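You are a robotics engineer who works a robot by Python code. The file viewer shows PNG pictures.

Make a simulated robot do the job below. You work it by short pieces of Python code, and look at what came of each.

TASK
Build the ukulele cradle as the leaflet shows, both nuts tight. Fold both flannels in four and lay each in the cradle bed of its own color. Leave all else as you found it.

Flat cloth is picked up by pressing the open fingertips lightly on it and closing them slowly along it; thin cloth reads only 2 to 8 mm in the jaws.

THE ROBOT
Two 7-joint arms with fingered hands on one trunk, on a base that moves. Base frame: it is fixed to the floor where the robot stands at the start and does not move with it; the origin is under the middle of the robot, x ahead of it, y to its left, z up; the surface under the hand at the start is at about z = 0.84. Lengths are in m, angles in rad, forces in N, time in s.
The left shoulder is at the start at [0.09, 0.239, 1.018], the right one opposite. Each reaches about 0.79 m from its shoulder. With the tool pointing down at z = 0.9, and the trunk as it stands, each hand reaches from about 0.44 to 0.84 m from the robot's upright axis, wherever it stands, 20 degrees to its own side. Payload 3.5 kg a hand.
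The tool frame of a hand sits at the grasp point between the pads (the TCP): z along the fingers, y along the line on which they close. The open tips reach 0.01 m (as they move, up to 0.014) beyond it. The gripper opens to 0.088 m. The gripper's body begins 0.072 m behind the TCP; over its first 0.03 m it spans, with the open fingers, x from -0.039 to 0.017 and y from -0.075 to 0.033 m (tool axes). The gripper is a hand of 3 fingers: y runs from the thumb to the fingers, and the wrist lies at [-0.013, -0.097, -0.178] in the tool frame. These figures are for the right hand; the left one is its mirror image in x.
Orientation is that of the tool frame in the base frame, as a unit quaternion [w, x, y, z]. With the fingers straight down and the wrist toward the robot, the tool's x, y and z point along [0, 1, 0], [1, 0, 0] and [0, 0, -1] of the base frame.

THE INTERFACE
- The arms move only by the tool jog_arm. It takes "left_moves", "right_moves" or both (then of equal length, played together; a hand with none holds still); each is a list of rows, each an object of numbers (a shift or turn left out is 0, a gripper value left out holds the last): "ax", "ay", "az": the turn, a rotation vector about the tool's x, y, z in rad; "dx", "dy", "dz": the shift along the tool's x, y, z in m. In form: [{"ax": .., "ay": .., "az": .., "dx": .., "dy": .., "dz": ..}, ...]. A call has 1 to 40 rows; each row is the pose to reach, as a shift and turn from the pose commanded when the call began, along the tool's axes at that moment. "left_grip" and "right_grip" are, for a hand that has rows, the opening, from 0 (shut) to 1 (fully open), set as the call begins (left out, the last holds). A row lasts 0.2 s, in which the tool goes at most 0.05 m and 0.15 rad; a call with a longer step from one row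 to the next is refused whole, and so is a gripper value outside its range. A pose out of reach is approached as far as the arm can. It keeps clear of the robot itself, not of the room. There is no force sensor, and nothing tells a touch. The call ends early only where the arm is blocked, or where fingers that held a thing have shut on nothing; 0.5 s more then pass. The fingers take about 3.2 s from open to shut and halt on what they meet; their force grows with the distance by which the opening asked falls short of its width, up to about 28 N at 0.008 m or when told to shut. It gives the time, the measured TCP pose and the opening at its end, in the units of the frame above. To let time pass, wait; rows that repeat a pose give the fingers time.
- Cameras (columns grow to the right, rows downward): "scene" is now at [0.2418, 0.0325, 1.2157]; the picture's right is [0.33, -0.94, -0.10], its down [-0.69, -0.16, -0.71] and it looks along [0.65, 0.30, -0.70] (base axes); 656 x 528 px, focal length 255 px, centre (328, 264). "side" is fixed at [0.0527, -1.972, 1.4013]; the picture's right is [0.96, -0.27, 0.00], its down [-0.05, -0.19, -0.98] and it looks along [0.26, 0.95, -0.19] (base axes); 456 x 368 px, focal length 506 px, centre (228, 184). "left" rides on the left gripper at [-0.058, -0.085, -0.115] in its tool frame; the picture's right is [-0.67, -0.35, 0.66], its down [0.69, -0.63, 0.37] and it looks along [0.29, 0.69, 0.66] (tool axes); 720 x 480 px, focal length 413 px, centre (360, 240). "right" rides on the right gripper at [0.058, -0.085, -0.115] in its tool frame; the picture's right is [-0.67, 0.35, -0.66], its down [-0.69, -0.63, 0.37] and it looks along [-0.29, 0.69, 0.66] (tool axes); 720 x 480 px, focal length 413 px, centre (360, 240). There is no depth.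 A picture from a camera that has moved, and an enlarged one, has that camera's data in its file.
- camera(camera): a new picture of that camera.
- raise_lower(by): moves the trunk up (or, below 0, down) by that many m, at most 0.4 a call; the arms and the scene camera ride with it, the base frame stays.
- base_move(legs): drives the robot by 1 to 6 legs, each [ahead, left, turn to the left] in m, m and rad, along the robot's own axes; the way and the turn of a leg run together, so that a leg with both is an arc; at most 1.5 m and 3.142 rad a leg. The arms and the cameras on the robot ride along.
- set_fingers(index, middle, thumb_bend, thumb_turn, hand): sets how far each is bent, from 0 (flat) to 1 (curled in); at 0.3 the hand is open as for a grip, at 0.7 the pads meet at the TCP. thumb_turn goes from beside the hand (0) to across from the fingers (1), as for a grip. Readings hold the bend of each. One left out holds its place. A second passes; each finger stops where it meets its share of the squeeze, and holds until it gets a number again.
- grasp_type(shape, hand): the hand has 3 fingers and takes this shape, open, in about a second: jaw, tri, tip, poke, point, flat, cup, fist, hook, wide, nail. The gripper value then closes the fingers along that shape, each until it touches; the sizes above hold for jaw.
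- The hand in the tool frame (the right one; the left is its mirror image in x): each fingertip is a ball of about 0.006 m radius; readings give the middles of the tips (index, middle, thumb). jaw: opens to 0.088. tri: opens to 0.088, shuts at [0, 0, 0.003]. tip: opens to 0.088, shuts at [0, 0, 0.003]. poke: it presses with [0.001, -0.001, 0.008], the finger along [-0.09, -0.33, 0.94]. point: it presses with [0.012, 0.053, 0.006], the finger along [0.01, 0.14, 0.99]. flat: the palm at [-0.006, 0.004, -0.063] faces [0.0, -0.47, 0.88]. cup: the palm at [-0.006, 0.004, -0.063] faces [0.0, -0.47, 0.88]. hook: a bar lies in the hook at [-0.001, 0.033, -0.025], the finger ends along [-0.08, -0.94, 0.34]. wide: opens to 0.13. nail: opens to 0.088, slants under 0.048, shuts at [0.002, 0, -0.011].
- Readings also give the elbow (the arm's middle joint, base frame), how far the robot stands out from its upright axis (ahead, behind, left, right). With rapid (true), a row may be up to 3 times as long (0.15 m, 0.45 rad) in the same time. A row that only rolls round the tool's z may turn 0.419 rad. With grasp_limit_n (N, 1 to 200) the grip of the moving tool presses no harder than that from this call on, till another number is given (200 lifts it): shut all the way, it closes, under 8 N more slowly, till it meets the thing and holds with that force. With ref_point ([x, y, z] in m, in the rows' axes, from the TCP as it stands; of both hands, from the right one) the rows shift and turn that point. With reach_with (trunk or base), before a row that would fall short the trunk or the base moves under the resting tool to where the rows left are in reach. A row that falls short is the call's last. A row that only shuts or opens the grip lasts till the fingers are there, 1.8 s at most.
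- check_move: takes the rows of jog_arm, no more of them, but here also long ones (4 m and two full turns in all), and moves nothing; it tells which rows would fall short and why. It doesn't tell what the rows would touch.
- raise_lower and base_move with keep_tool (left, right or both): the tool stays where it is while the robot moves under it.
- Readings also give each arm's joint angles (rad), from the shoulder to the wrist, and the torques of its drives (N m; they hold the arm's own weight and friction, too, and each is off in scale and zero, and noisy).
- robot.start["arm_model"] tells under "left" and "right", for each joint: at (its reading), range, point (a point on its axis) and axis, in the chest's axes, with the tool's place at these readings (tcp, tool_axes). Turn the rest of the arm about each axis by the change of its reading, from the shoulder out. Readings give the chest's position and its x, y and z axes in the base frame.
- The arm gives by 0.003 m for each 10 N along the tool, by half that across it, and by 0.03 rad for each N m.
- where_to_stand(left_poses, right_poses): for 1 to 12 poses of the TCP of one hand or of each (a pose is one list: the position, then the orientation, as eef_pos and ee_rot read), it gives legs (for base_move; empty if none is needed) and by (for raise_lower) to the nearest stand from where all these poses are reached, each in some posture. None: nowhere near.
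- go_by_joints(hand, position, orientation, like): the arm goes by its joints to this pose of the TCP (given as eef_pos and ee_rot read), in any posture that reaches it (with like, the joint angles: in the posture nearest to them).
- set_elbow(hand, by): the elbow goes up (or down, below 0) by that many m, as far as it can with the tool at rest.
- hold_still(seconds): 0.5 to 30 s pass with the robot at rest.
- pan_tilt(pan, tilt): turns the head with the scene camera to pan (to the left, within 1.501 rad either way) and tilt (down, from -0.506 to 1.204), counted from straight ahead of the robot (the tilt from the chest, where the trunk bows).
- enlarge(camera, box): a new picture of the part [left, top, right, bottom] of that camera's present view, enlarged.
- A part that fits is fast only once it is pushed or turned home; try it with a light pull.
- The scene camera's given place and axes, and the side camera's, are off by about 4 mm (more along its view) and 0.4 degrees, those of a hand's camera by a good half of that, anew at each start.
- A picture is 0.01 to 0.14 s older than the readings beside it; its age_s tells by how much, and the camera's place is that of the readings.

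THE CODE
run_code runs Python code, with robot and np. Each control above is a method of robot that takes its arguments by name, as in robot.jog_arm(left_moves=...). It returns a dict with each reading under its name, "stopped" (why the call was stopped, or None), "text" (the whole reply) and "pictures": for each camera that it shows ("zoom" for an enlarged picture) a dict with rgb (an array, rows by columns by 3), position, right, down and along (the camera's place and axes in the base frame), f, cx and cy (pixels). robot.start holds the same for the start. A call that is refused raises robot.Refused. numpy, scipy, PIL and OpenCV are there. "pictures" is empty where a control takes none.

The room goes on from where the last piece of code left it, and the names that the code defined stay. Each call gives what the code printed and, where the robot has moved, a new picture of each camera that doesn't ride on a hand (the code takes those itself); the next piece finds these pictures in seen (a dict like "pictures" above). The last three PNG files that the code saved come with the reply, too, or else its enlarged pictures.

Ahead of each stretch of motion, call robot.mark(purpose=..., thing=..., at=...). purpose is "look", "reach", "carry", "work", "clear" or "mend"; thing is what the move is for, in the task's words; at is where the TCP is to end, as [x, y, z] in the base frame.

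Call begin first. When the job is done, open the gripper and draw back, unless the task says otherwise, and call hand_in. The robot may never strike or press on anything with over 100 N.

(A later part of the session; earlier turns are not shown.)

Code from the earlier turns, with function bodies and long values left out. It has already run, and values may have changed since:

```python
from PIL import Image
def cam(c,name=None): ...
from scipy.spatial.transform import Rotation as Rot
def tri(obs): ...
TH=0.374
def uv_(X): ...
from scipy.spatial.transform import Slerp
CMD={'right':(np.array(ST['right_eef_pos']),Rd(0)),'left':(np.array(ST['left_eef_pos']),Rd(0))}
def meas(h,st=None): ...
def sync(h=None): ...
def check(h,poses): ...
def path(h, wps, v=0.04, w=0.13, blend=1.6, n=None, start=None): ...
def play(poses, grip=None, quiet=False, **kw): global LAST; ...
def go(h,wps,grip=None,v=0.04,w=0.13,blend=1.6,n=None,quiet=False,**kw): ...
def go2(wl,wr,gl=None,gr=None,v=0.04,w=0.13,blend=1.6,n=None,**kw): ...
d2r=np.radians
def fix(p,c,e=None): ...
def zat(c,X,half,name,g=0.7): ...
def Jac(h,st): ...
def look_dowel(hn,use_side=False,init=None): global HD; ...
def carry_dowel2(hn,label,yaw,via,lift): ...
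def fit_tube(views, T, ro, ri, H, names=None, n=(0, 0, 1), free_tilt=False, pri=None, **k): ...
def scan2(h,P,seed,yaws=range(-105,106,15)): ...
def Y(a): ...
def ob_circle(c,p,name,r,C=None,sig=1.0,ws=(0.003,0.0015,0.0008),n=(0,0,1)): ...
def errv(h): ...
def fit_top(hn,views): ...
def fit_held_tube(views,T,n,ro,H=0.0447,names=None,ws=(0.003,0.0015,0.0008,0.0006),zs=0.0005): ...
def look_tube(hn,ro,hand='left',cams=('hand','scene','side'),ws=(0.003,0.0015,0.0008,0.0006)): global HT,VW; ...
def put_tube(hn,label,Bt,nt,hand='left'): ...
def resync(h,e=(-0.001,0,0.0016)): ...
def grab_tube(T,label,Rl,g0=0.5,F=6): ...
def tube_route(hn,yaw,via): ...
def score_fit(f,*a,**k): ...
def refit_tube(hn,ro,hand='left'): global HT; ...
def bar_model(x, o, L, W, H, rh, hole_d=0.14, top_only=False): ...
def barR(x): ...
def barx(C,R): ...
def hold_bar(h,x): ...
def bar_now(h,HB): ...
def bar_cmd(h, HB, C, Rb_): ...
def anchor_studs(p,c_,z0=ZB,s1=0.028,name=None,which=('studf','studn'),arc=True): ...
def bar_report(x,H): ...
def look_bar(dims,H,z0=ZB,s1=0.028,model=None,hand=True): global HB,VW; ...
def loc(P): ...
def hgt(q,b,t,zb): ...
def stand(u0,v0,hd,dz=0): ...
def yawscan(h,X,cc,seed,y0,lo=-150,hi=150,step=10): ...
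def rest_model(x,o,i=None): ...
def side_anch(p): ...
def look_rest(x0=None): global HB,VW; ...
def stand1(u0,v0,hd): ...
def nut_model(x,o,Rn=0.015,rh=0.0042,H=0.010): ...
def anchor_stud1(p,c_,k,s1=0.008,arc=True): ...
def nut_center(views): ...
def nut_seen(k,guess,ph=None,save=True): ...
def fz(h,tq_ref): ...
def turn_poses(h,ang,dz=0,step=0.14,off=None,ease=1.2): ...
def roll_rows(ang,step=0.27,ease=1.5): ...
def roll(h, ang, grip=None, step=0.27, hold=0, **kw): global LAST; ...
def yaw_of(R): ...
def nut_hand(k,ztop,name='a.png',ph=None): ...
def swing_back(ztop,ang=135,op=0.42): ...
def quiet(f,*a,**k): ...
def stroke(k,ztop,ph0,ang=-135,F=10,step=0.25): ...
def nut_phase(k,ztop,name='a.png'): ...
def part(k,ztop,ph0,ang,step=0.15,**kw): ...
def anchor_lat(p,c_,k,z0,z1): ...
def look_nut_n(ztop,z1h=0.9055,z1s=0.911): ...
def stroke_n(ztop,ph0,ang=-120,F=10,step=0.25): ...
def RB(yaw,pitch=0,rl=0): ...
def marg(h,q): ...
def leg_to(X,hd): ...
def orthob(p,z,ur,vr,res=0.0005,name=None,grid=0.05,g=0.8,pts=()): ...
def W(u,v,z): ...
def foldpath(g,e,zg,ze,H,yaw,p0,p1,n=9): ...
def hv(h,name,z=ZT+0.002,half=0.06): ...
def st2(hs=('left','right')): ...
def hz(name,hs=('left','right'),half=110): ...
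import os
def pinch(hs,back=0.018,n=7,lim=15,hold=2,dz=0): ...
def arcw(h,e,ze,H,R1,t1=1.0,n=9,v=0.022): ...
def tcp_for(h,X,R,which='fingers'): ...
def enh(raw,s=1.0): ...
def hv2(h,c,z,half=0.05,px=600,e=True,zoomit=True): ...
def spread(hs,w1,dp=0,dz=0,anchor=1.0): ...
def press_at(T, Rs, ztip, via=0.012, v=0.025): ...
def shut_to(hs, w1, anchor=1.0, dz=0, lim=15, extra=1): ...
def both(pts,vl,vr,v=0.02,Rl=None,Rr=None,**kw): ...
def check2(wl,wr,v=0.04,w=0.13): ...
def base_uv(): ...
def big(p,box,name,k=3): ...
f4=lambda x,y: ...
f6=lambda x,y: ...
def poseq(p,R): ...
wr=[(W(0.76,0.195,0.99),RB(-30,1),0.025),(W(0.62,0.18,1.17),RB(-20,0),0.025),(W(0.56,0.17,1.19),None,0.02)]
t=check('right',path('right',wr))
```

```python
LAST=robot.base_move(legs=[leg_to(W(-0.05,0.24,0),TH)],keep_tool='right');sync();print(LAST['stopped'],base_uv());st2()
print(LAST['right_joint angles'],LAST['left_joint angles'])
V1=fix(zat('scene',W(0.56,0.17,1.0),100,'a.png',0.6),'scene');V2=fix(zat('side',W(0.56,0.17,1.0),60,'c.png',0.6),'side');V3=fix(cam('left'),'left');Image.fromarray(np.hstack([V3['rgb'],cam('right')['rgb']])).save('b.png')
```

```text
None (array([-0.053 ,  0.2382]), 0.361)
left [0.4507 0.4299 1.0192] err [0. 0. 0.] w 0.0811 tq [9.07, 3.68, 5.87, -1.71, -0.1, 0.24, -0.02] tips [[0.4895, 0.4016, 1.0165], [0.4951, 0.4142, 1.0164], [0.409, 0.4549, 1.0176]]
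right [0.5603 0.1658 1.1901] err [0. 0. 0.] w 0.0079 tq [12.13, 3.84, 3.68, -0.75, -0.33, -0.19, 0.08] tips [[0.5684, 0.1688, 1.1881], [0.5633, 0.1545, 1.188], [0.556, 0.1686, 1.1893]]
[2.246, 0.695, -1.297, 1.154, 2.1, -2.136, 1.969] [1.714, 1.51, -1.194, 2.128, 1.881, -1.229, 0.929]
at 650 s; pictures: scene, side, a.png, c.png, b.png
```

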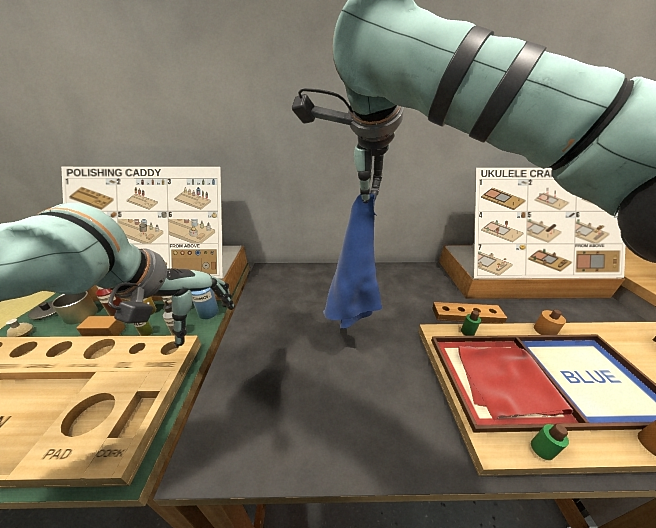

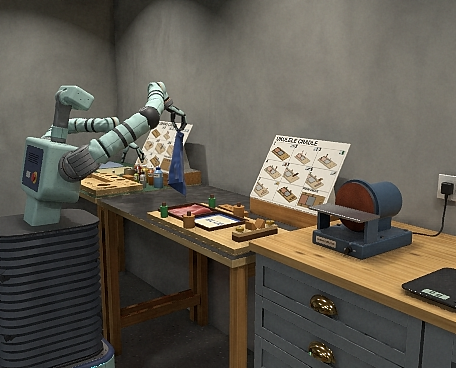

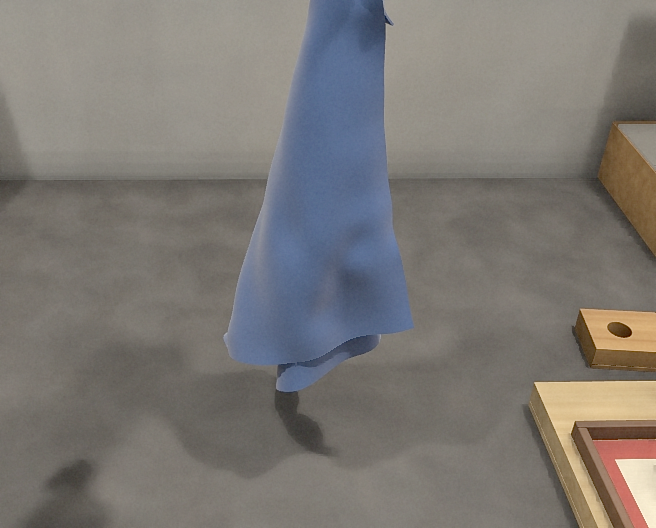

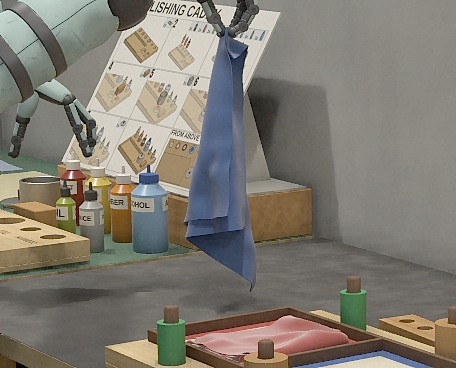

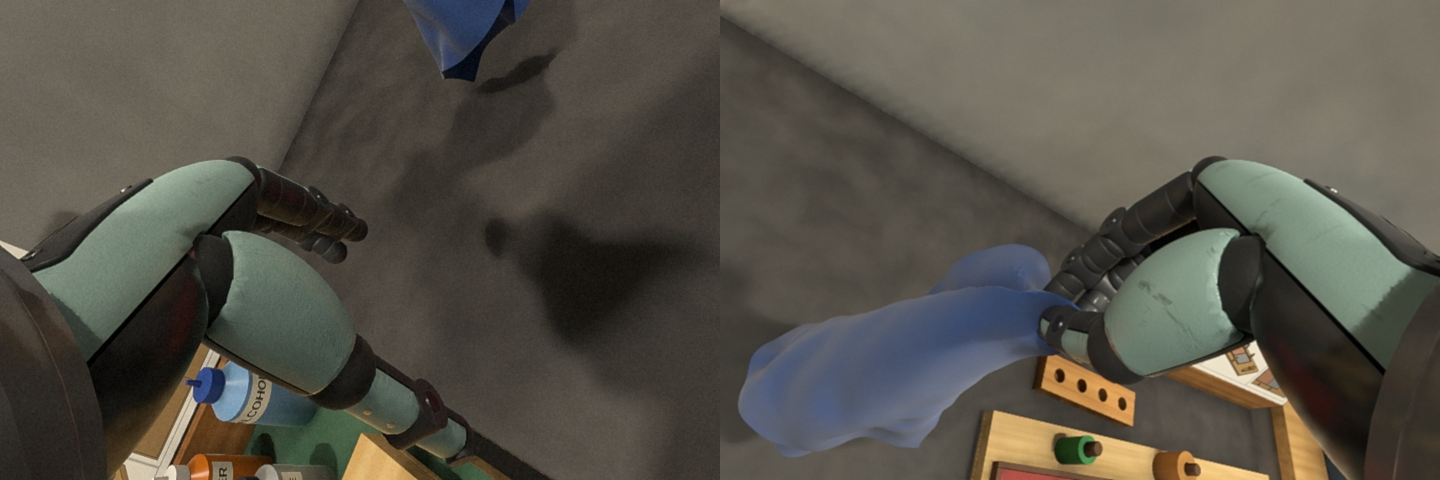

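```python
XL=W(0.55,0.19,0.92)
V1=fix(zat('scene',XL,54.6,'a.png',0.55),'scene');V2=fix(zat('side',XL,22,'c.png',0.55),'side')
V3=fix(zat('left',XL,110,'t.png',0.5),'left');i1=np.array(Image.open('t.png'));V4=fix(zat('right',XL,130,'t.png',0.5),'right');i2=np.array(Image.open('t.png'));os.remove('t.png')
Image.fromarray(np.hstack([i1,i2])).save('b.png')
```

```text
at 650 s; pictures: a.png, c.png, b.png
```

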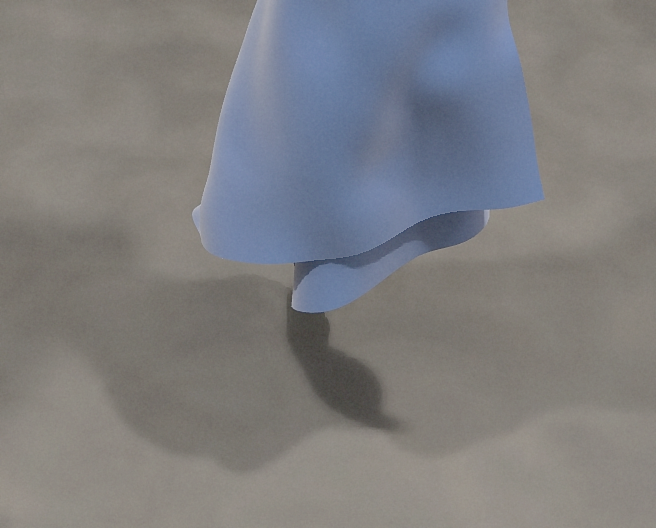

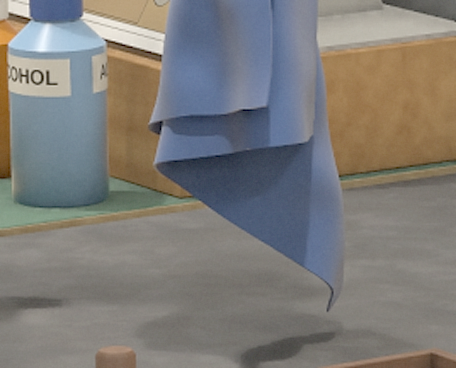

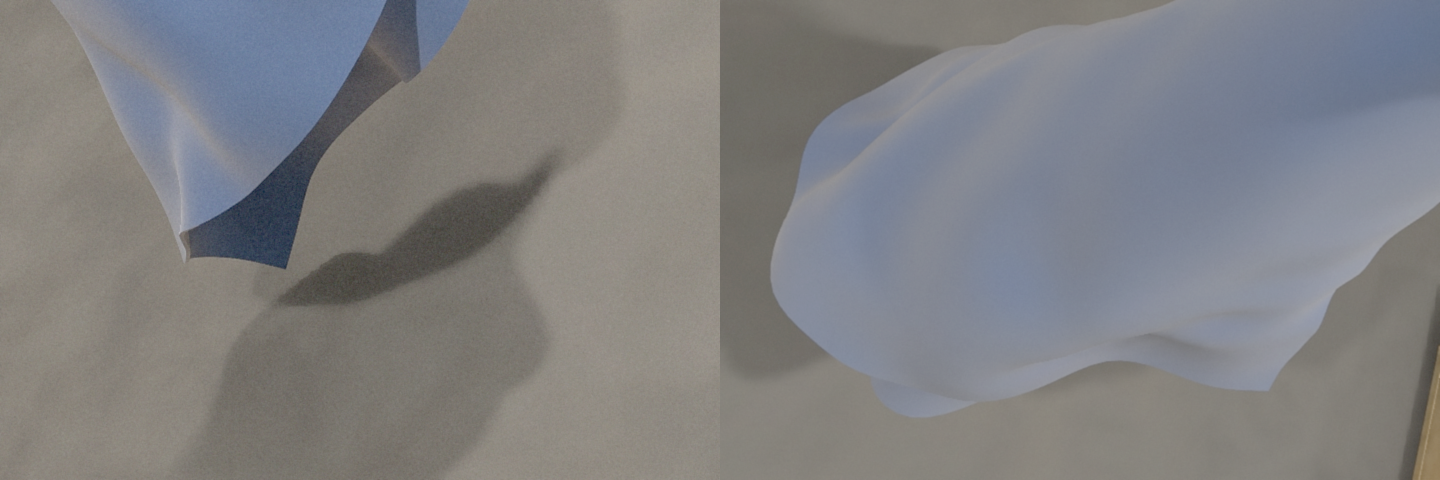

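```python
X,r=tri([(V1,543,199),(V2,267,108),(V4,1270-720,390)]);print('C',uv_(X),r,np.linalg.norm(X-meas('right')[0]));XC=X
X,r=tri([(V2,329,311),(V3,287,268)]);print('low',uv_(X),r,np.linalg.norm(X-meas('right')[0]))
X,r=tri([(V1,488,222),(V2,313,140)]);print('2nd right',uv_(X),r,np.linalg.norm(X-meas('right')[0]))
X,r=tri([(V1,293,307),(V2,155,163)]);print('mid',uv_(X),r,np.linalg.norm(X-meas('right')[0]))
X,r=tri([(V1,193,216),(V3,181,233)]);print('left tip',uv_(X),r,np.linalg.norm(X-meas('right')[0]))
for a,b_ in (((430,218),(215,115)),((345,259),(160,121)),((520,70),(271,30))):
    X,r=tri([(V1,*a),(V2,*b_)]);print(a,uv_(X),r)
```

```text
C [0.5298 0.12   0.9701] [0.0008 0.0004 0.0008] 0.22676320717841913
low [0.6075 0.1945 0.851 ] [0.0004 0.0004] 0.34359205038589663
2nd right [0.5558 0.1313 0.9449] [0.007 0.007] 0.2476399656987903
mid [0.5196 0.2047 0.9316] [0.0008 0.0008] 0.26454630606100316
left tip [0.5768 0.2396 0.9222] [0.0017 0.0017] 0.2783991580382207
(430, 218) [0.5273 0.1591 0.9622] [0.0016 0.0016]
(345, 259) [0.5151 0.1887 0.956 ] [0.0011 0.0011]
(520, 70) [0.5436 0.1311 1.0075] [0.0057 0.0057]
at 650 s; pictures: none, as the robot has not moved
```

```python
robot.mark(purpose='reach',thing='blue flannel',at=W(0.515,0.168,0.98).tolist())
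pr0=CMD['right'][0];print(yaw_of(CMD['right'][1])-np.degrees(TH))
RC=RB(-46,0,45)
wl=[(W(0.43,0.28,1.01),RB(-40,0,25)),(W(0.445,0.135,0.98),RC)]
wr=[(pr0,RB(-68,0))]
t=check2(wl+[(W(0.515,0.168,0.98),None),(W(0.50,0.36,1.10),RB(-60,0,10))],wr);print(t)
if t.startswith('every row'):
    go2(wl,wr,gl=0.28,v=0.03,w=0.06);LAST=robot.hold_still(seconds=1.0);st2()
    XL=W(0.53,0.18,0.96)
    V1=fix(zat('scene',XL,54.6,'a.png',0.55),'scene');V2=fix(zat('side',XL,22,'c.png',0.55),'side')
    V3=fix(cam('left'),'left');V4=fix(zat('right',XL,130,'t.png',0.5),'right');i2=np.array(Image.open('t.png'));os.remove('t.png')
    Image.fromarray(np.hstack([(255*(V3['rgb']/255.)**0.6).astype(np.uint8),i2])).save('b.png')
```

```text
-20.780297615242286
every row is in reach
left fingertips at the last pose, as now bent (base frame): [[0.368, 0.484, 1.096], [0.376, 0.495, 1.099], [0.296, 0.547, 1.098]]
right fingertips at the last pose, as now bent (base frame): [[0.469, 0.355, 1.188], [0.459, 0.346, 1.188], [0.458, 0.361, 1.189]]
left t=653.8 p [0.3652 0.2869 0.98  ] err mm [ 0.3 -1.3  0. ] rot [ 0.004 -0.002  0.006] w 0.0247 q [2.126, 0.312, -1.546, 1.74, 1.51, -1.881, 1.511]
right t=653.8 p [0.4624 0.3586 1.1909] err mm [ 1.4 -0.4  0.8] rot [-0.003 -0.003  0.005] w 0.0077 q [2.395, 0.257, -1.74, 0.394, 2.665, -2.632, 2.665]
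left [0.4448 0.1337 0.9799] err [ 0.3 -1.2 -0.1] w 0.0247 tq [11.4, 5.35, 5.53, -2.14, -0.41, -0.28, -0.01] tips [[0.4559, 0.1197, 0.9742], [0.4639, 0.1263, 0.9838], [0.4325, 0.1483, 0.9788]]
right [0.5616 0.1647 1.191 ] err [ 1.6 -0.5  0.9] w 0.0077 tq [12.12, 5.76, 1.06, -1.97, -0.37, -0.26, 0.02] tips [[0.5693, 0.1609, 1.189], [0.5554, 0.1548, 1.1889], [0.5597, 0.1686, 1.1892]]
at 655 s; pictures: scene, side, a.png, c.png, b.png
```

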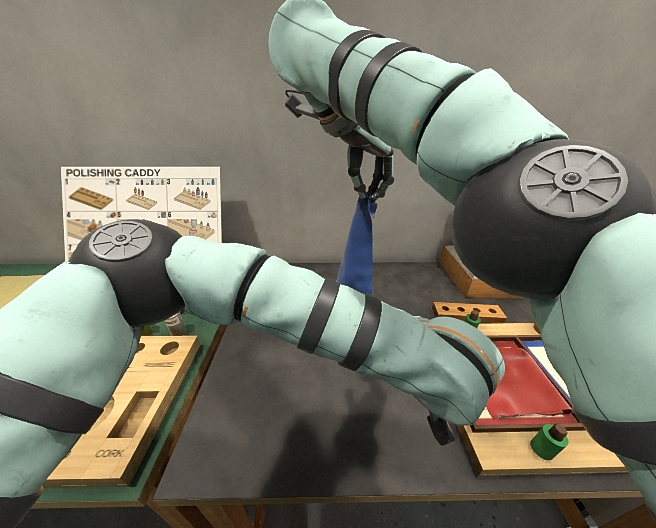

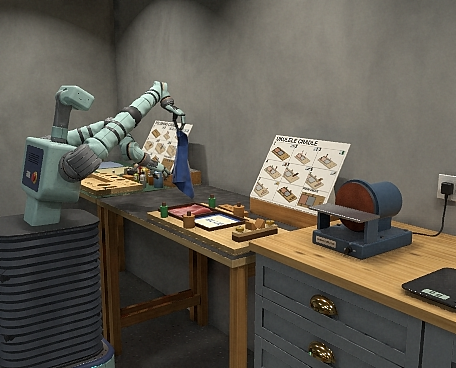

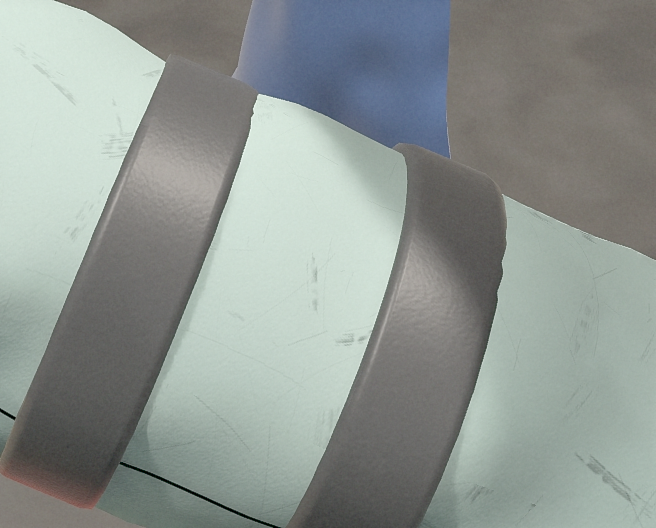

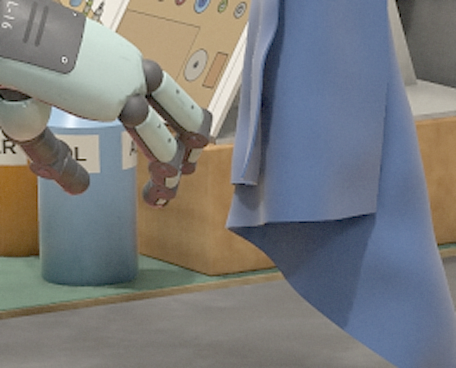

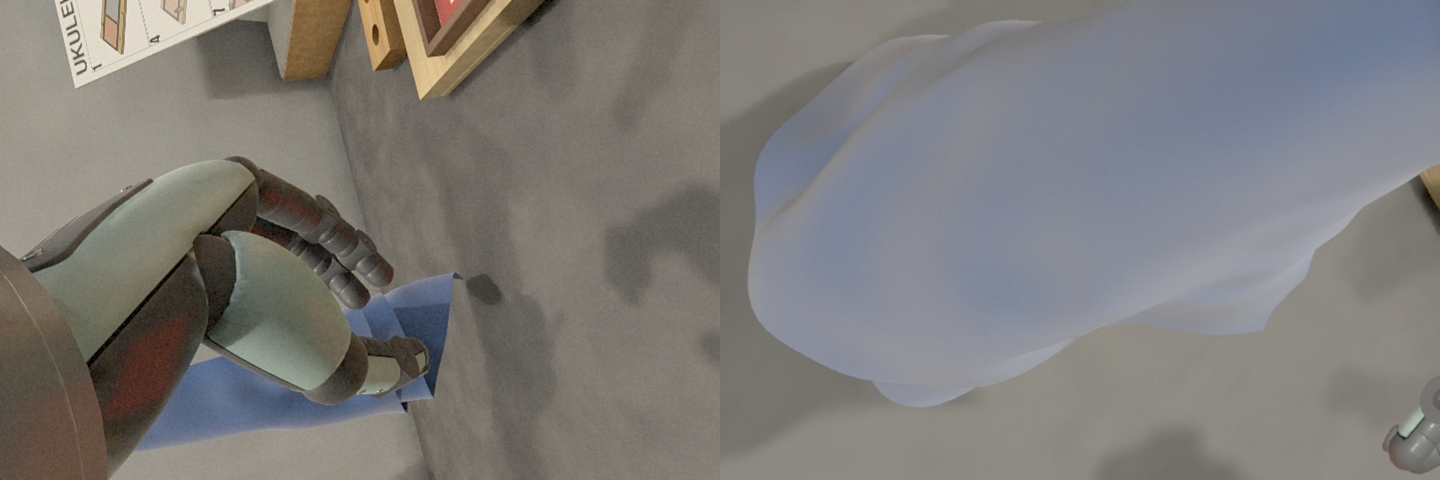

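```python
V2=fix(zat('side',W(0.52,0.165,0.97),14,'c.png',0.55),'side')
V4=fix(zat('right',W(0.515,0.165,0.97),60,'b.png',0.5),'right')
V3=fix(zat('left',W(0.52,0.17,0.96),110,'a.png',0.5),'left')
```

```text
at 655 s; pictures: c.png, b.png, a.png
```

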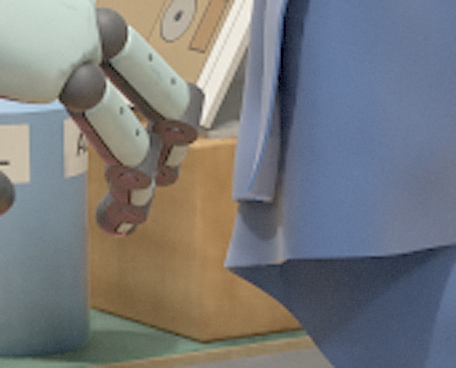

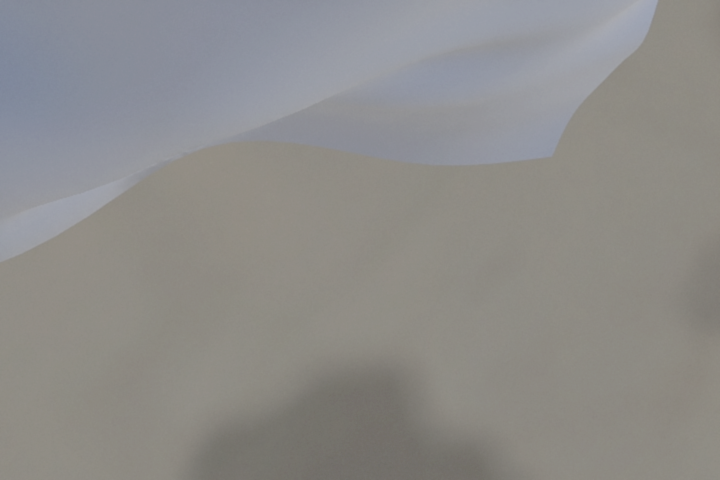

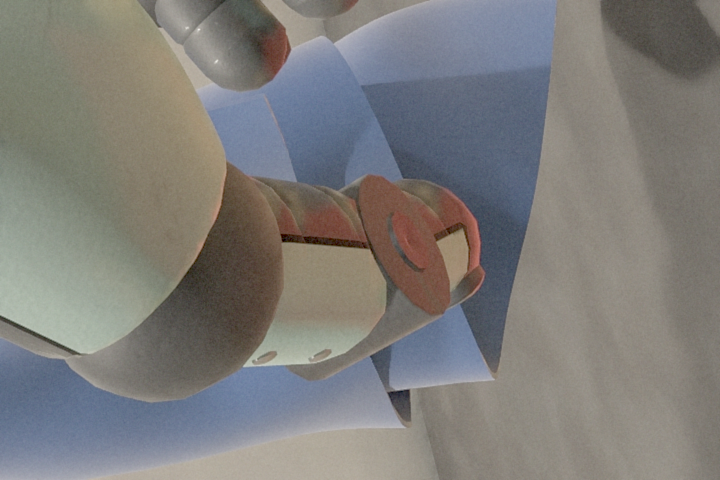

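```python
XC,r=tri([(V2,272,201),(V4,552,156),(V3,265,96)]);print('C',uv_(XC),r)
def curve_tri(pa,ptsa,pb,ptsb):
    # for each point of curve a, the best match along polyline b
    B=np.array(ptsb,float);B=np.concatenate([np.linspace(B[i],B[i+1],30) for i in range(len(B)-1)]);out=[]
    for a in ptsa:
        rs=[tri([(pa,*a),(pb,*b_)]) for b_ in B];k=int(np.argmin([x[1].sum() for x in rs]));out.append(rs[k][0]);print(a,B[k].round(),uv_(rs[k][0]).round(4),rs[k][1].round(4))
    return out
print('bottom edge');curve_tri(V3,[(280,135),(295,175)],V4,[(552,156),(445,165),(350,155),(250,140),(190,153)])
print('side edge');curve_tri(V3,[(235,102),(210,110)],V4,[(552,156),(580,108),(640,48),(660,0)])
V2b=fix(zat('side',XL,22,'t.png',0.55),'side');os.remove('t.png')
X,r=tri([(V2b,376,213),(V3,325,37)]);print('2nd layer end',uv_(X),r)
X,r=tri([(V2,224,266),(V3,493,380)]);print('2nd layer fold',uv_(X),r)
print('2nd bottom');curve_tri(V3,[(360,90),(385,145)],V2b,[(376,213),(330,220),(265,223),(228,228)]);None
```

```text
C [0.5148 0.1392 0.9702] [0.0045 0.0036 0.002 ]
bottom edge
(280, 135) [475. 163.] [0.5166 0.1481 0.9701] [0. 0.]
(295, 175) [376. 158.] [0.524  0.1567 0.9674] [0. 0.]
side edge
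(235, 102) [562. 139.] [0.5135 0.1402 0.9768] [0. 0.]
(210, 110) [567. 130.] [0.5149 0.1406 0.9809] [0. 0.]
2nd layer end [0.5832 0.1418 0.9432] [0.0043 0.0043]
2nd layer fold [0.5448 0.21   0.9345] [0.0003 0.0003]
2nd bottom
(360, 90) [285. 222.] [0.5399 0.1484 0.9473] [0. 0.]
(385, 145) [272. 223.] [0.5396 0.1596 0.9453] [0. 0.]
at 655 s; pictures: 1434_zoom.png
```

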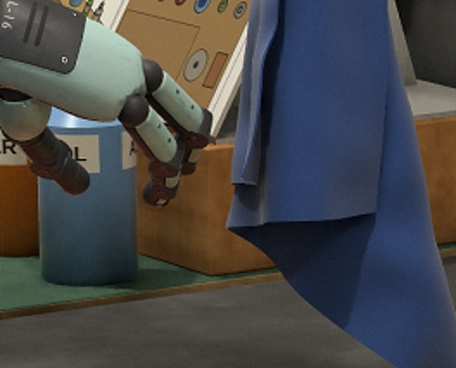

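```python
RC=RB(-38,0,45)
pc=W(0.520,0.151,0.984)-0.009*RC[:,1]-0.003*RC[:,2];az=W(np.cos(d2r(52)),np.sin(d2r(52)),0)
go('left',[(pc-0.035*az,RC,0.015),(pc,None,0.01)],quiet=True);st2(['left'])
V2=fix(zat('side',W(0.52,0.155,0.98),14,'c.png',0.55),'side')
V4=fix(zat('right',W(0.515,0.155,0.98),60,'b.png',0.5),'right')
V3=fix(zat('left',meas('left')[0],120,'a.png',0.5),'left')
```

```text
left [0.5117 0.153  0.9859] err [ 0.7 -1.7 -0.2] w 0.0247 tq [12.52, 5.53, 5.61, -1.87, -0.42, -0.2, -0.03] tips [[0.5245, 0.1406, 0.9802], [0.5316, 0.1482, 0.9897], [0.4975, 0.1658, 0.9848]]
at 658 s; pictures: scene, side, c.png, b.png, a.png
```

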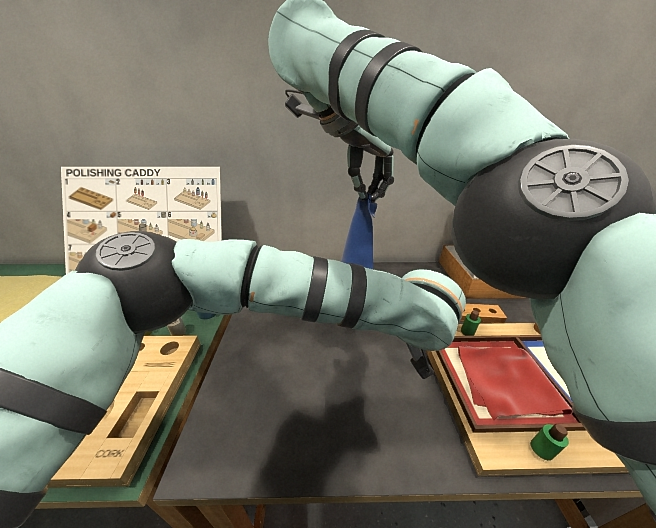

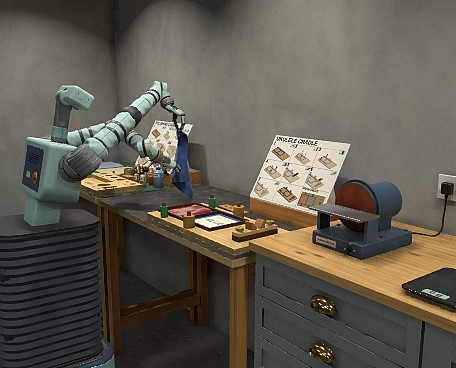

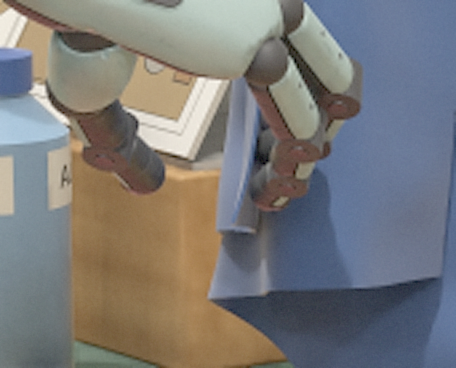

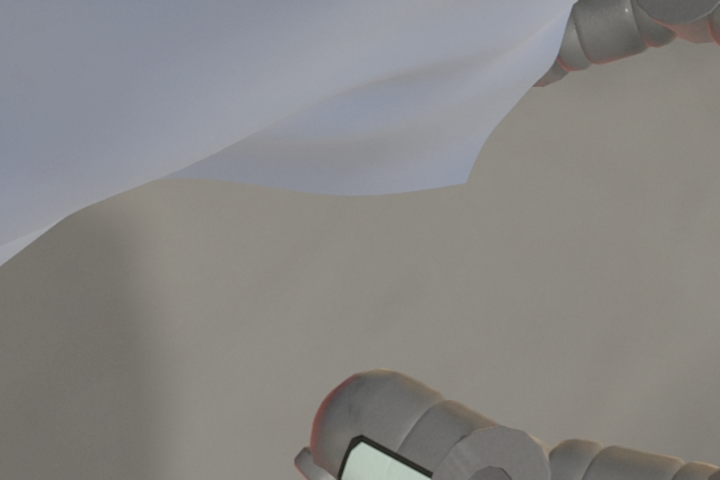

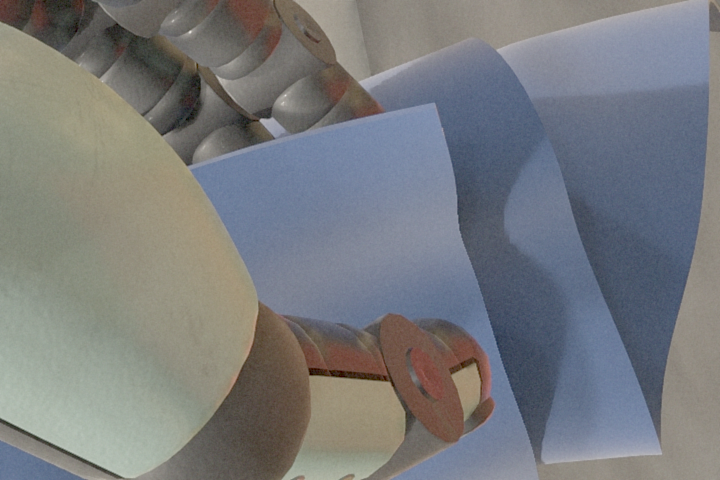

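```python
p,R=CMD['left'];tgt=p+0.004*az+0.008*R[:,1]
play({'left':[(p+(tgt-p)*min(1,k/5),R) for k in range(1,9)]},{'left':0.0},True,grasp_limit_n=8);st2(['left'])
V2=fix(zat('side',W(0.52,0.155,0.98),14,'c.png',0.55),'side')
V3=fix(zat('left',meas('left')[0],120,'a.png',0.5),'left')
```

```text
left [0.5199 0.1514 0.9859] err [ 0.1 -1.7 -0.2] w 0.0 tq [12.94, 5.33, 5.36, -1.96, -0.41, -0.22, -0.01] tips [[0.5193, 0.1486, 0.9786], [0.5272, 0.1573, 0.9896], [0.5164, 0.1569, 0.9838]]
at 662 s; pictures: scene, side, c.png, a.png
```

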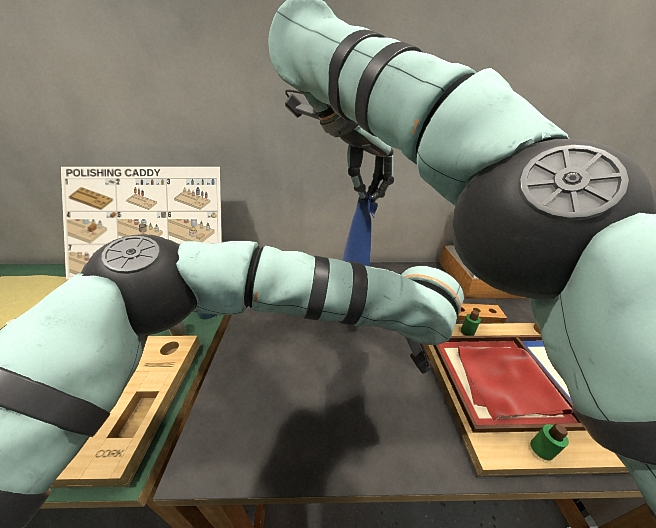

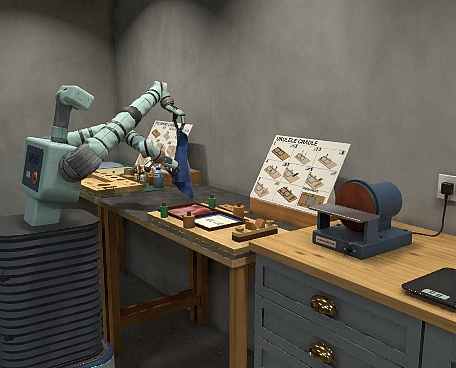

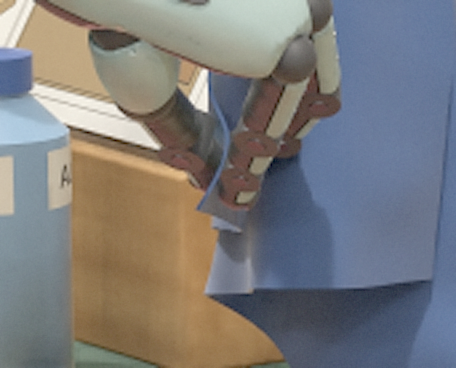

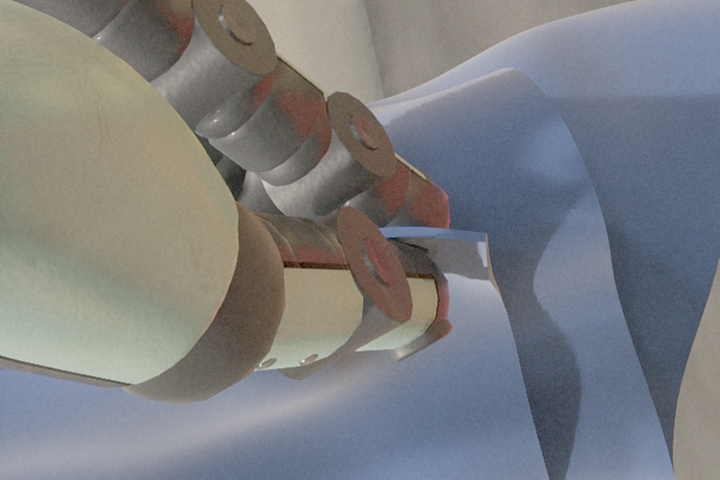

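```python
robot.mark(purpose='work',thing='blue flannel',at=W(0.46,0.345,1.15).tolist())
pR0,pL0=uv_(CMD['right'][0]),uv_(CMD['left'][0]);pR1=np.array([0.46,0.135,1.15])
wl=[];wr=[]
d0=pL0-pR0;L0=np.linalg.norm(d0);print(L0)
sl=Slerp([0,1],Rot.from_matrix([CMD['left'][1],RB(-90,-5,0)]));sr=Slerp([0,1],Rot.from_matrix([CMD['right'][1],RB(-55,0)]))
for t in np.linspace(0,1,8)[1:]:
    a=t*np.pi/2;d=d0/L0*np.cos(a)+np.array([0,1,0])*np.sin(a)+np.array([-0.25,0,0])*np.sin(2*a);d=d/np.linalg.norm(d)*(L0-0.006)
    r_=pR0+(pR1-pR0)*t
    wr.append((W(*r_),sr(t).as_matrix(),0.011));wl.append((W(*(r_+d)),sl(t).as_matrix(),0.025))
print([uv_(w_[0]).round(3) for w_ in wl])
dr=[(0.41,1.11),(0.55,0.965),(0.425,0.856)]
t=check2(wl+[(W(u,0.34,z),None) for u,z in dr],wr+[(W(u,0.135,z),None) for u,z in dr]);print(t)
N=20;pl_,pr_=path('left',wl,n=N),path('right',wr,n=N);print(len(pl_),len(pr_),[round(np.linalg.norm(a[0]-b_[0]),3) for a,b_ in zip(pl_,pr_)])
```

```text
0.2082341169118852
[array([0.487, 0.194, 0.994]), array([0.459, 0.231, 1.005]), array([0.44 , 0.265, 1.023]), array([0.432, 0.294, 1.047]), array([0.433, 0.319, 1.076]), array([0.444, 0.334, 1.112]), array([0.46 , 0.337, 1.15 ])]
every row is in reach
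left fingertips at the last pose, as now bent (base frame): [[0.266, 0.468, 0.853], [0.28, 0.473, 0.852], [0.27, 0.478, 0.854]]
right fingertips at the last pose, as now bent (base frame): [[0.355, 0.279, 0.854], [0.347, 0.268, 0.854], [0.343, 0.281, 0.855]]
20 20 [np.float64(0.207), np.float64(0.204), np.float64(0.201), np.float64(0.2), np.float64(0.199), np.float64(0.198), np.float64(0.199), np.float64(0.198), np.float64(0.199), np.float64(0.199), np.float64(0.199), np.float64(0.2), np.float64(0.2), np.float64(0.201), np.float64(0.201), np.float64(0.201), np.float64(0.201), np.float64(0.2), np.float64(0.201), np.float64(0.202)]
at 662 s; pictures: scene, side
```

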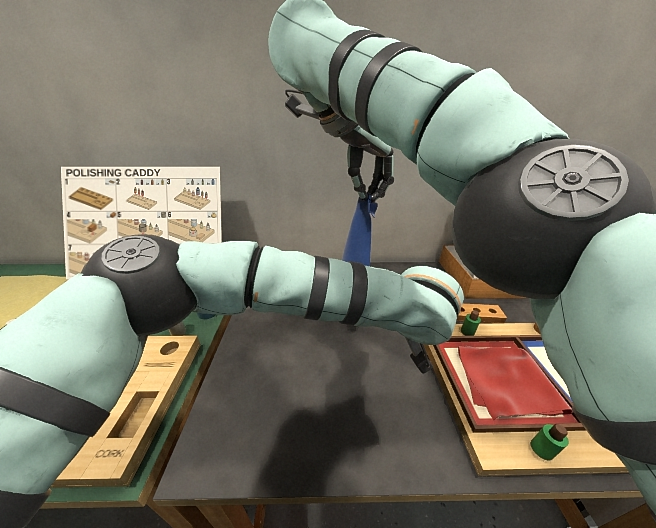

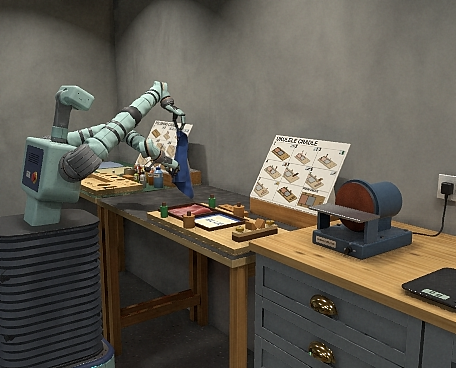

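```python
play({'left':pl_,'right':pr_},{},True);st2()
print(LAST['left_joint angles'],LAST['right_joint angles'])
V1=fix(zat('scene',W(0.47,0.23,1.03),140,'a.png',0.6),'scene');V2=fix(zat('side',W(0.47,0.23,1.02),62,'c.png',0.6),'side');hz('b.png',half=340)
```

```text
left [0.4592 0.3357 1.15  ] err [-0.2 -1.7  0. ] w 0.0 tq [12.43, 4.46, 4.8, -2.24, -0.23, -0.39, 0.0] tips [[0.4533, 0.3362, 1.1465], [0.4685, 0.3317, 1.1447], [0.4612, 0.3428, 1.1474]]
right [0.4594 0.1355 1.1501] err [-0.8  0.3  0.1] w 0.0036 tq [9.02, 3.3, 1.95, -2.55, -0.62, -0.98, -0.1] tips [[0.4671, 0.134, 1.1471], [0.456, 0.1247, 1.1487], [0.4574, 0.1421, 1.1481]]
[1.965, 1.028, -1.054, 1.424, 2.766, -1.854, 0.021] [2.616, 0.791, -1.864, 1.569, 2.611, -2.168, 2.777]
at 667 s; pictures: scene, side, a.png, c.png, b.png
```

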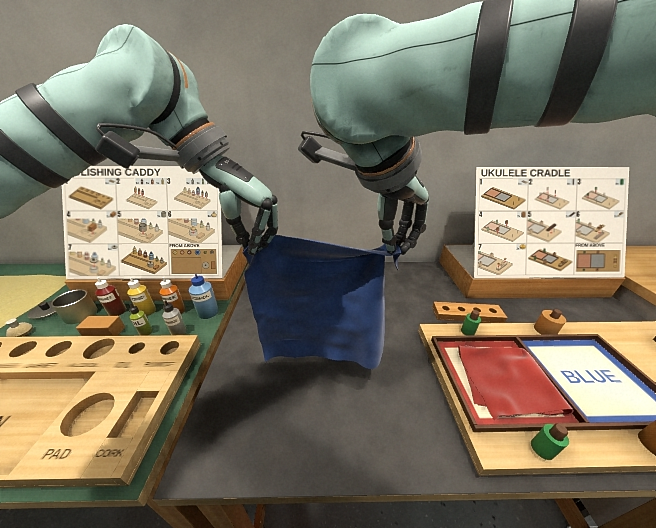

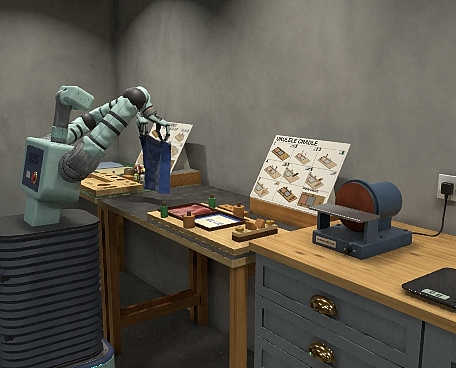

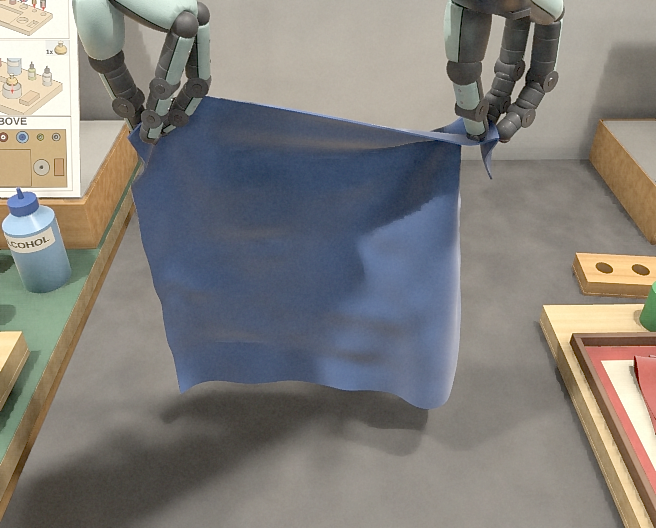

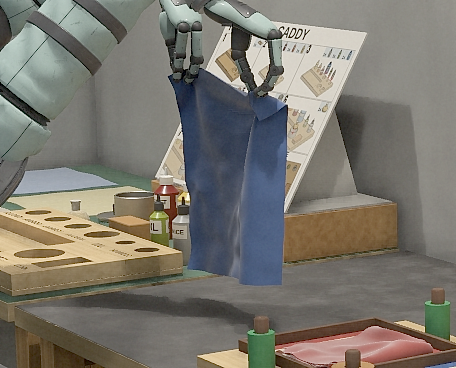

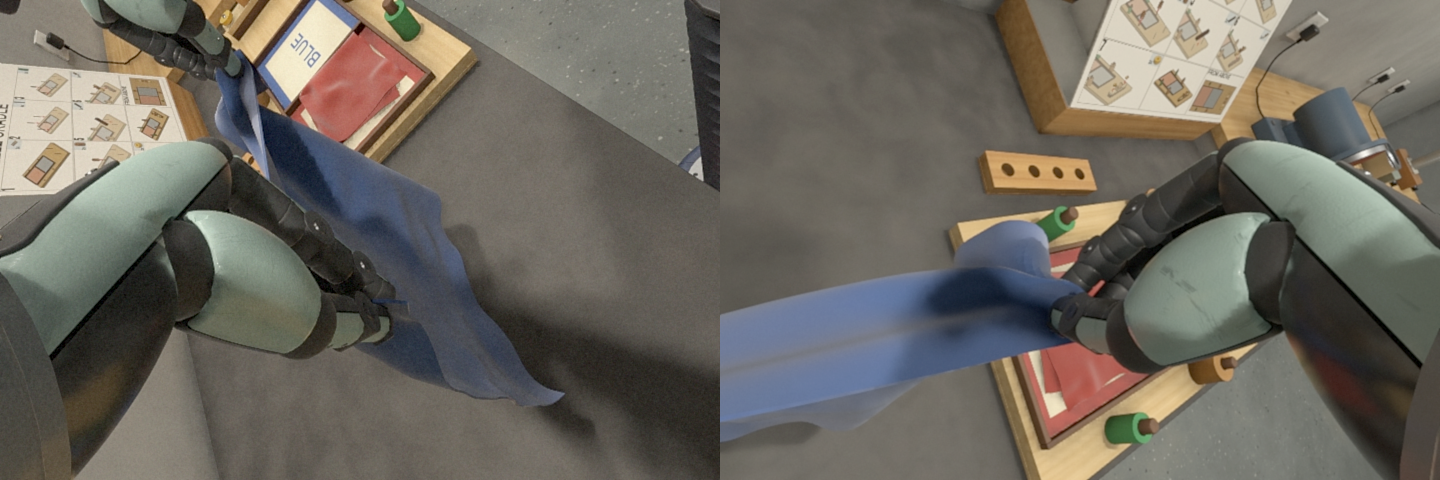

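```python
V1=fix(zat('scene',W(0.47,0.23,0.92),75,'a.png',0.5),'scene');V2=fix(zat('side',W(0.48,0.22,0.92),26,'c.png',0.5),'side')
V3=fix(zat('left',W(0.48,0.22,0.90),200,'t.png',0.5),'left');i1=np.array(Image.open('t.png'));V4=fix(cam('right'),'right');os.remove('t.png')
Image.fromarray(i1).save('b.png')
```

```text
at 667 s; pictures: a.png, c.png, b.png
```

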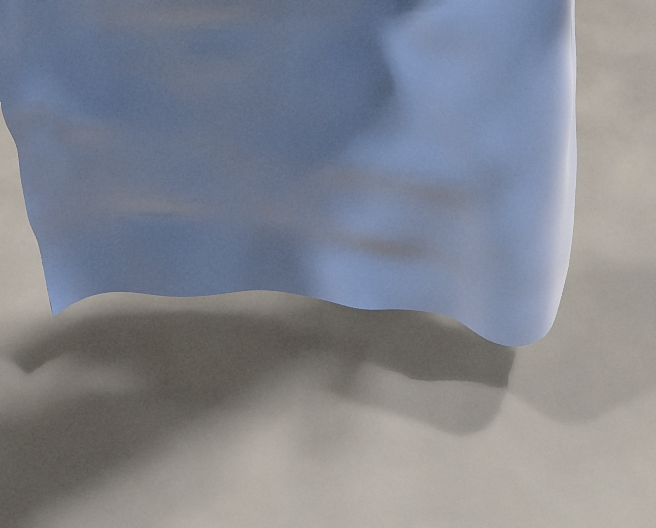

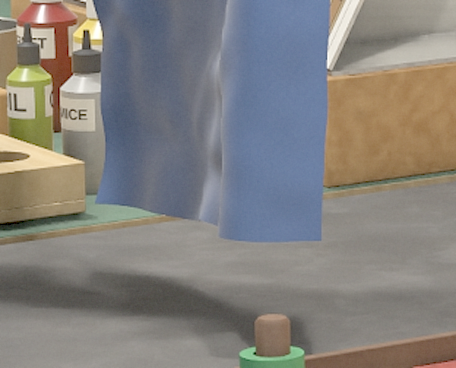

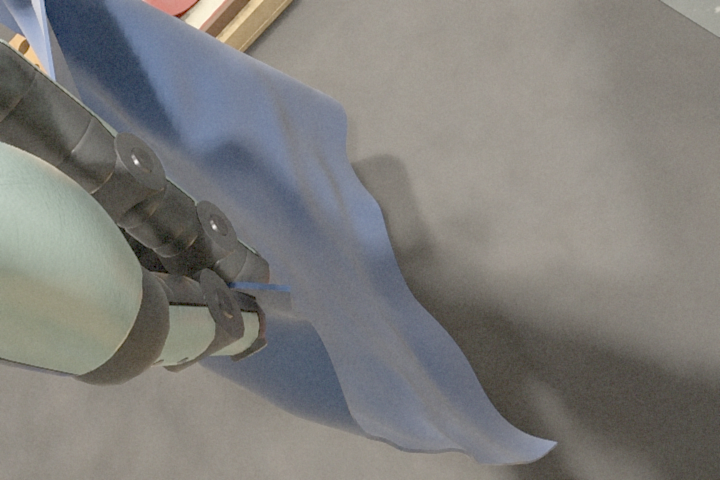

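```python
robot.mark(purpose='mend',thing='blue flannel',at=W(0.45,0.26,0.96).tolist())
pL0,pR0=uv_(CMD['left'][0]),uv_(CMD['right'][0]);pL1=np.array([0.49,0.30,1.21])
d1=np.array([-0.04,-0.05,-0.19]);d1/=np.linalg.norm(d1);d0=(pR0-pL0)/np.linalg.norm(pR0-pL0)
sl=Slerp([0,1],Rot.from_matrix([CMD['left'][1],RB(-78,0,0)]));sr=Slerp([0,1],Rot.from_matrix([CMD['right'][1],RB(-10,10,35)]))
wl=[];wr=[]
for t in np.linspace(0,1,7)[1:]:
    d=d0*np.sin((1-t)*1.32)+d1*np.sin(t*1.32)+np.array([-0.1,0,0])*np.sin(np.pi*t);d*=0.2/np.linalg.norm(d);l_=pL0+(pL1-pL0)*t
    wl.append((W(*l_),sl(t).as_matrix(),0.008));wr.append((W(*(l_+d)),sr(t).as_matrix(),0.025))
t=check2(wl,wr+[(W(0.43,0.19,0.96),RB(-10,0,45))]);print(t)
pl_,pr_=path('left',wl,n=15),path('right',wr,n=15);print(len(pl_),len(pr_),[float(round(np.linalg.norm(a[0]-b_[0]),3)) for a,b_ in zip(pl_,pr_)])
if t.startswith('every row') and len(pl_)==len(pr_):
    play({'left':pl_,'right':pr_},{},True);st2()
    V1=fix(zat('scene',W(0.47,0.27,1.03),140,'a.png',0.6),'scene');V2=fix(zat('side',W(0.47,0.27,1.04),68,'c.png',0.6),'side');hz('b.png',half=340)
```

```text
every row is in reach
left fingertips at the last pose, as now bent (base frame): [[0.341, 0.453, 1.207], [0.356, 0.458, 1.205], [0.344, 0.464, 1.207]]
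right fingertips at the last pose, as now bent (base frame): [[0.336, 0.339, 0.961], [0.337, 0.328, 0.952], [0.324, 0.334, 0.96]]
15 15 [0.201, 0.2, 0.199, 0.199, 0.199, 0.199, 0.199, 0.199, 0.199, 0.199, 0.199, 0.199, 0.199, 0.199, 0.2]
left [0.4896 0.2985 1.2093] err [ 0.2 -1.6 -0.7] w 0.0 tq [14.13, 4.6, 6.04, -2.24, 0.02, 0.53, -0.04] tips [[0.4838, 0.2974, 1.2058], [0.5, 0.2973, 1.2046], [0.4899, 0.3048, 1.2061]]
right [0.4494 0.2484 1.0219] err [-0.  -1.9  1.4] w 0.0031 tq [8.14, 1.96, 3.43, -0.04, 0.14, -0.01, -0.18] tips [[0.4578, 0.2525, 1.0234], [0.4539, 0.2406, 1.0163], [0.4459, 0.2505, 1.0209]]
at 674 s; pictures: scene, side, a.png, c.png, b.png
```

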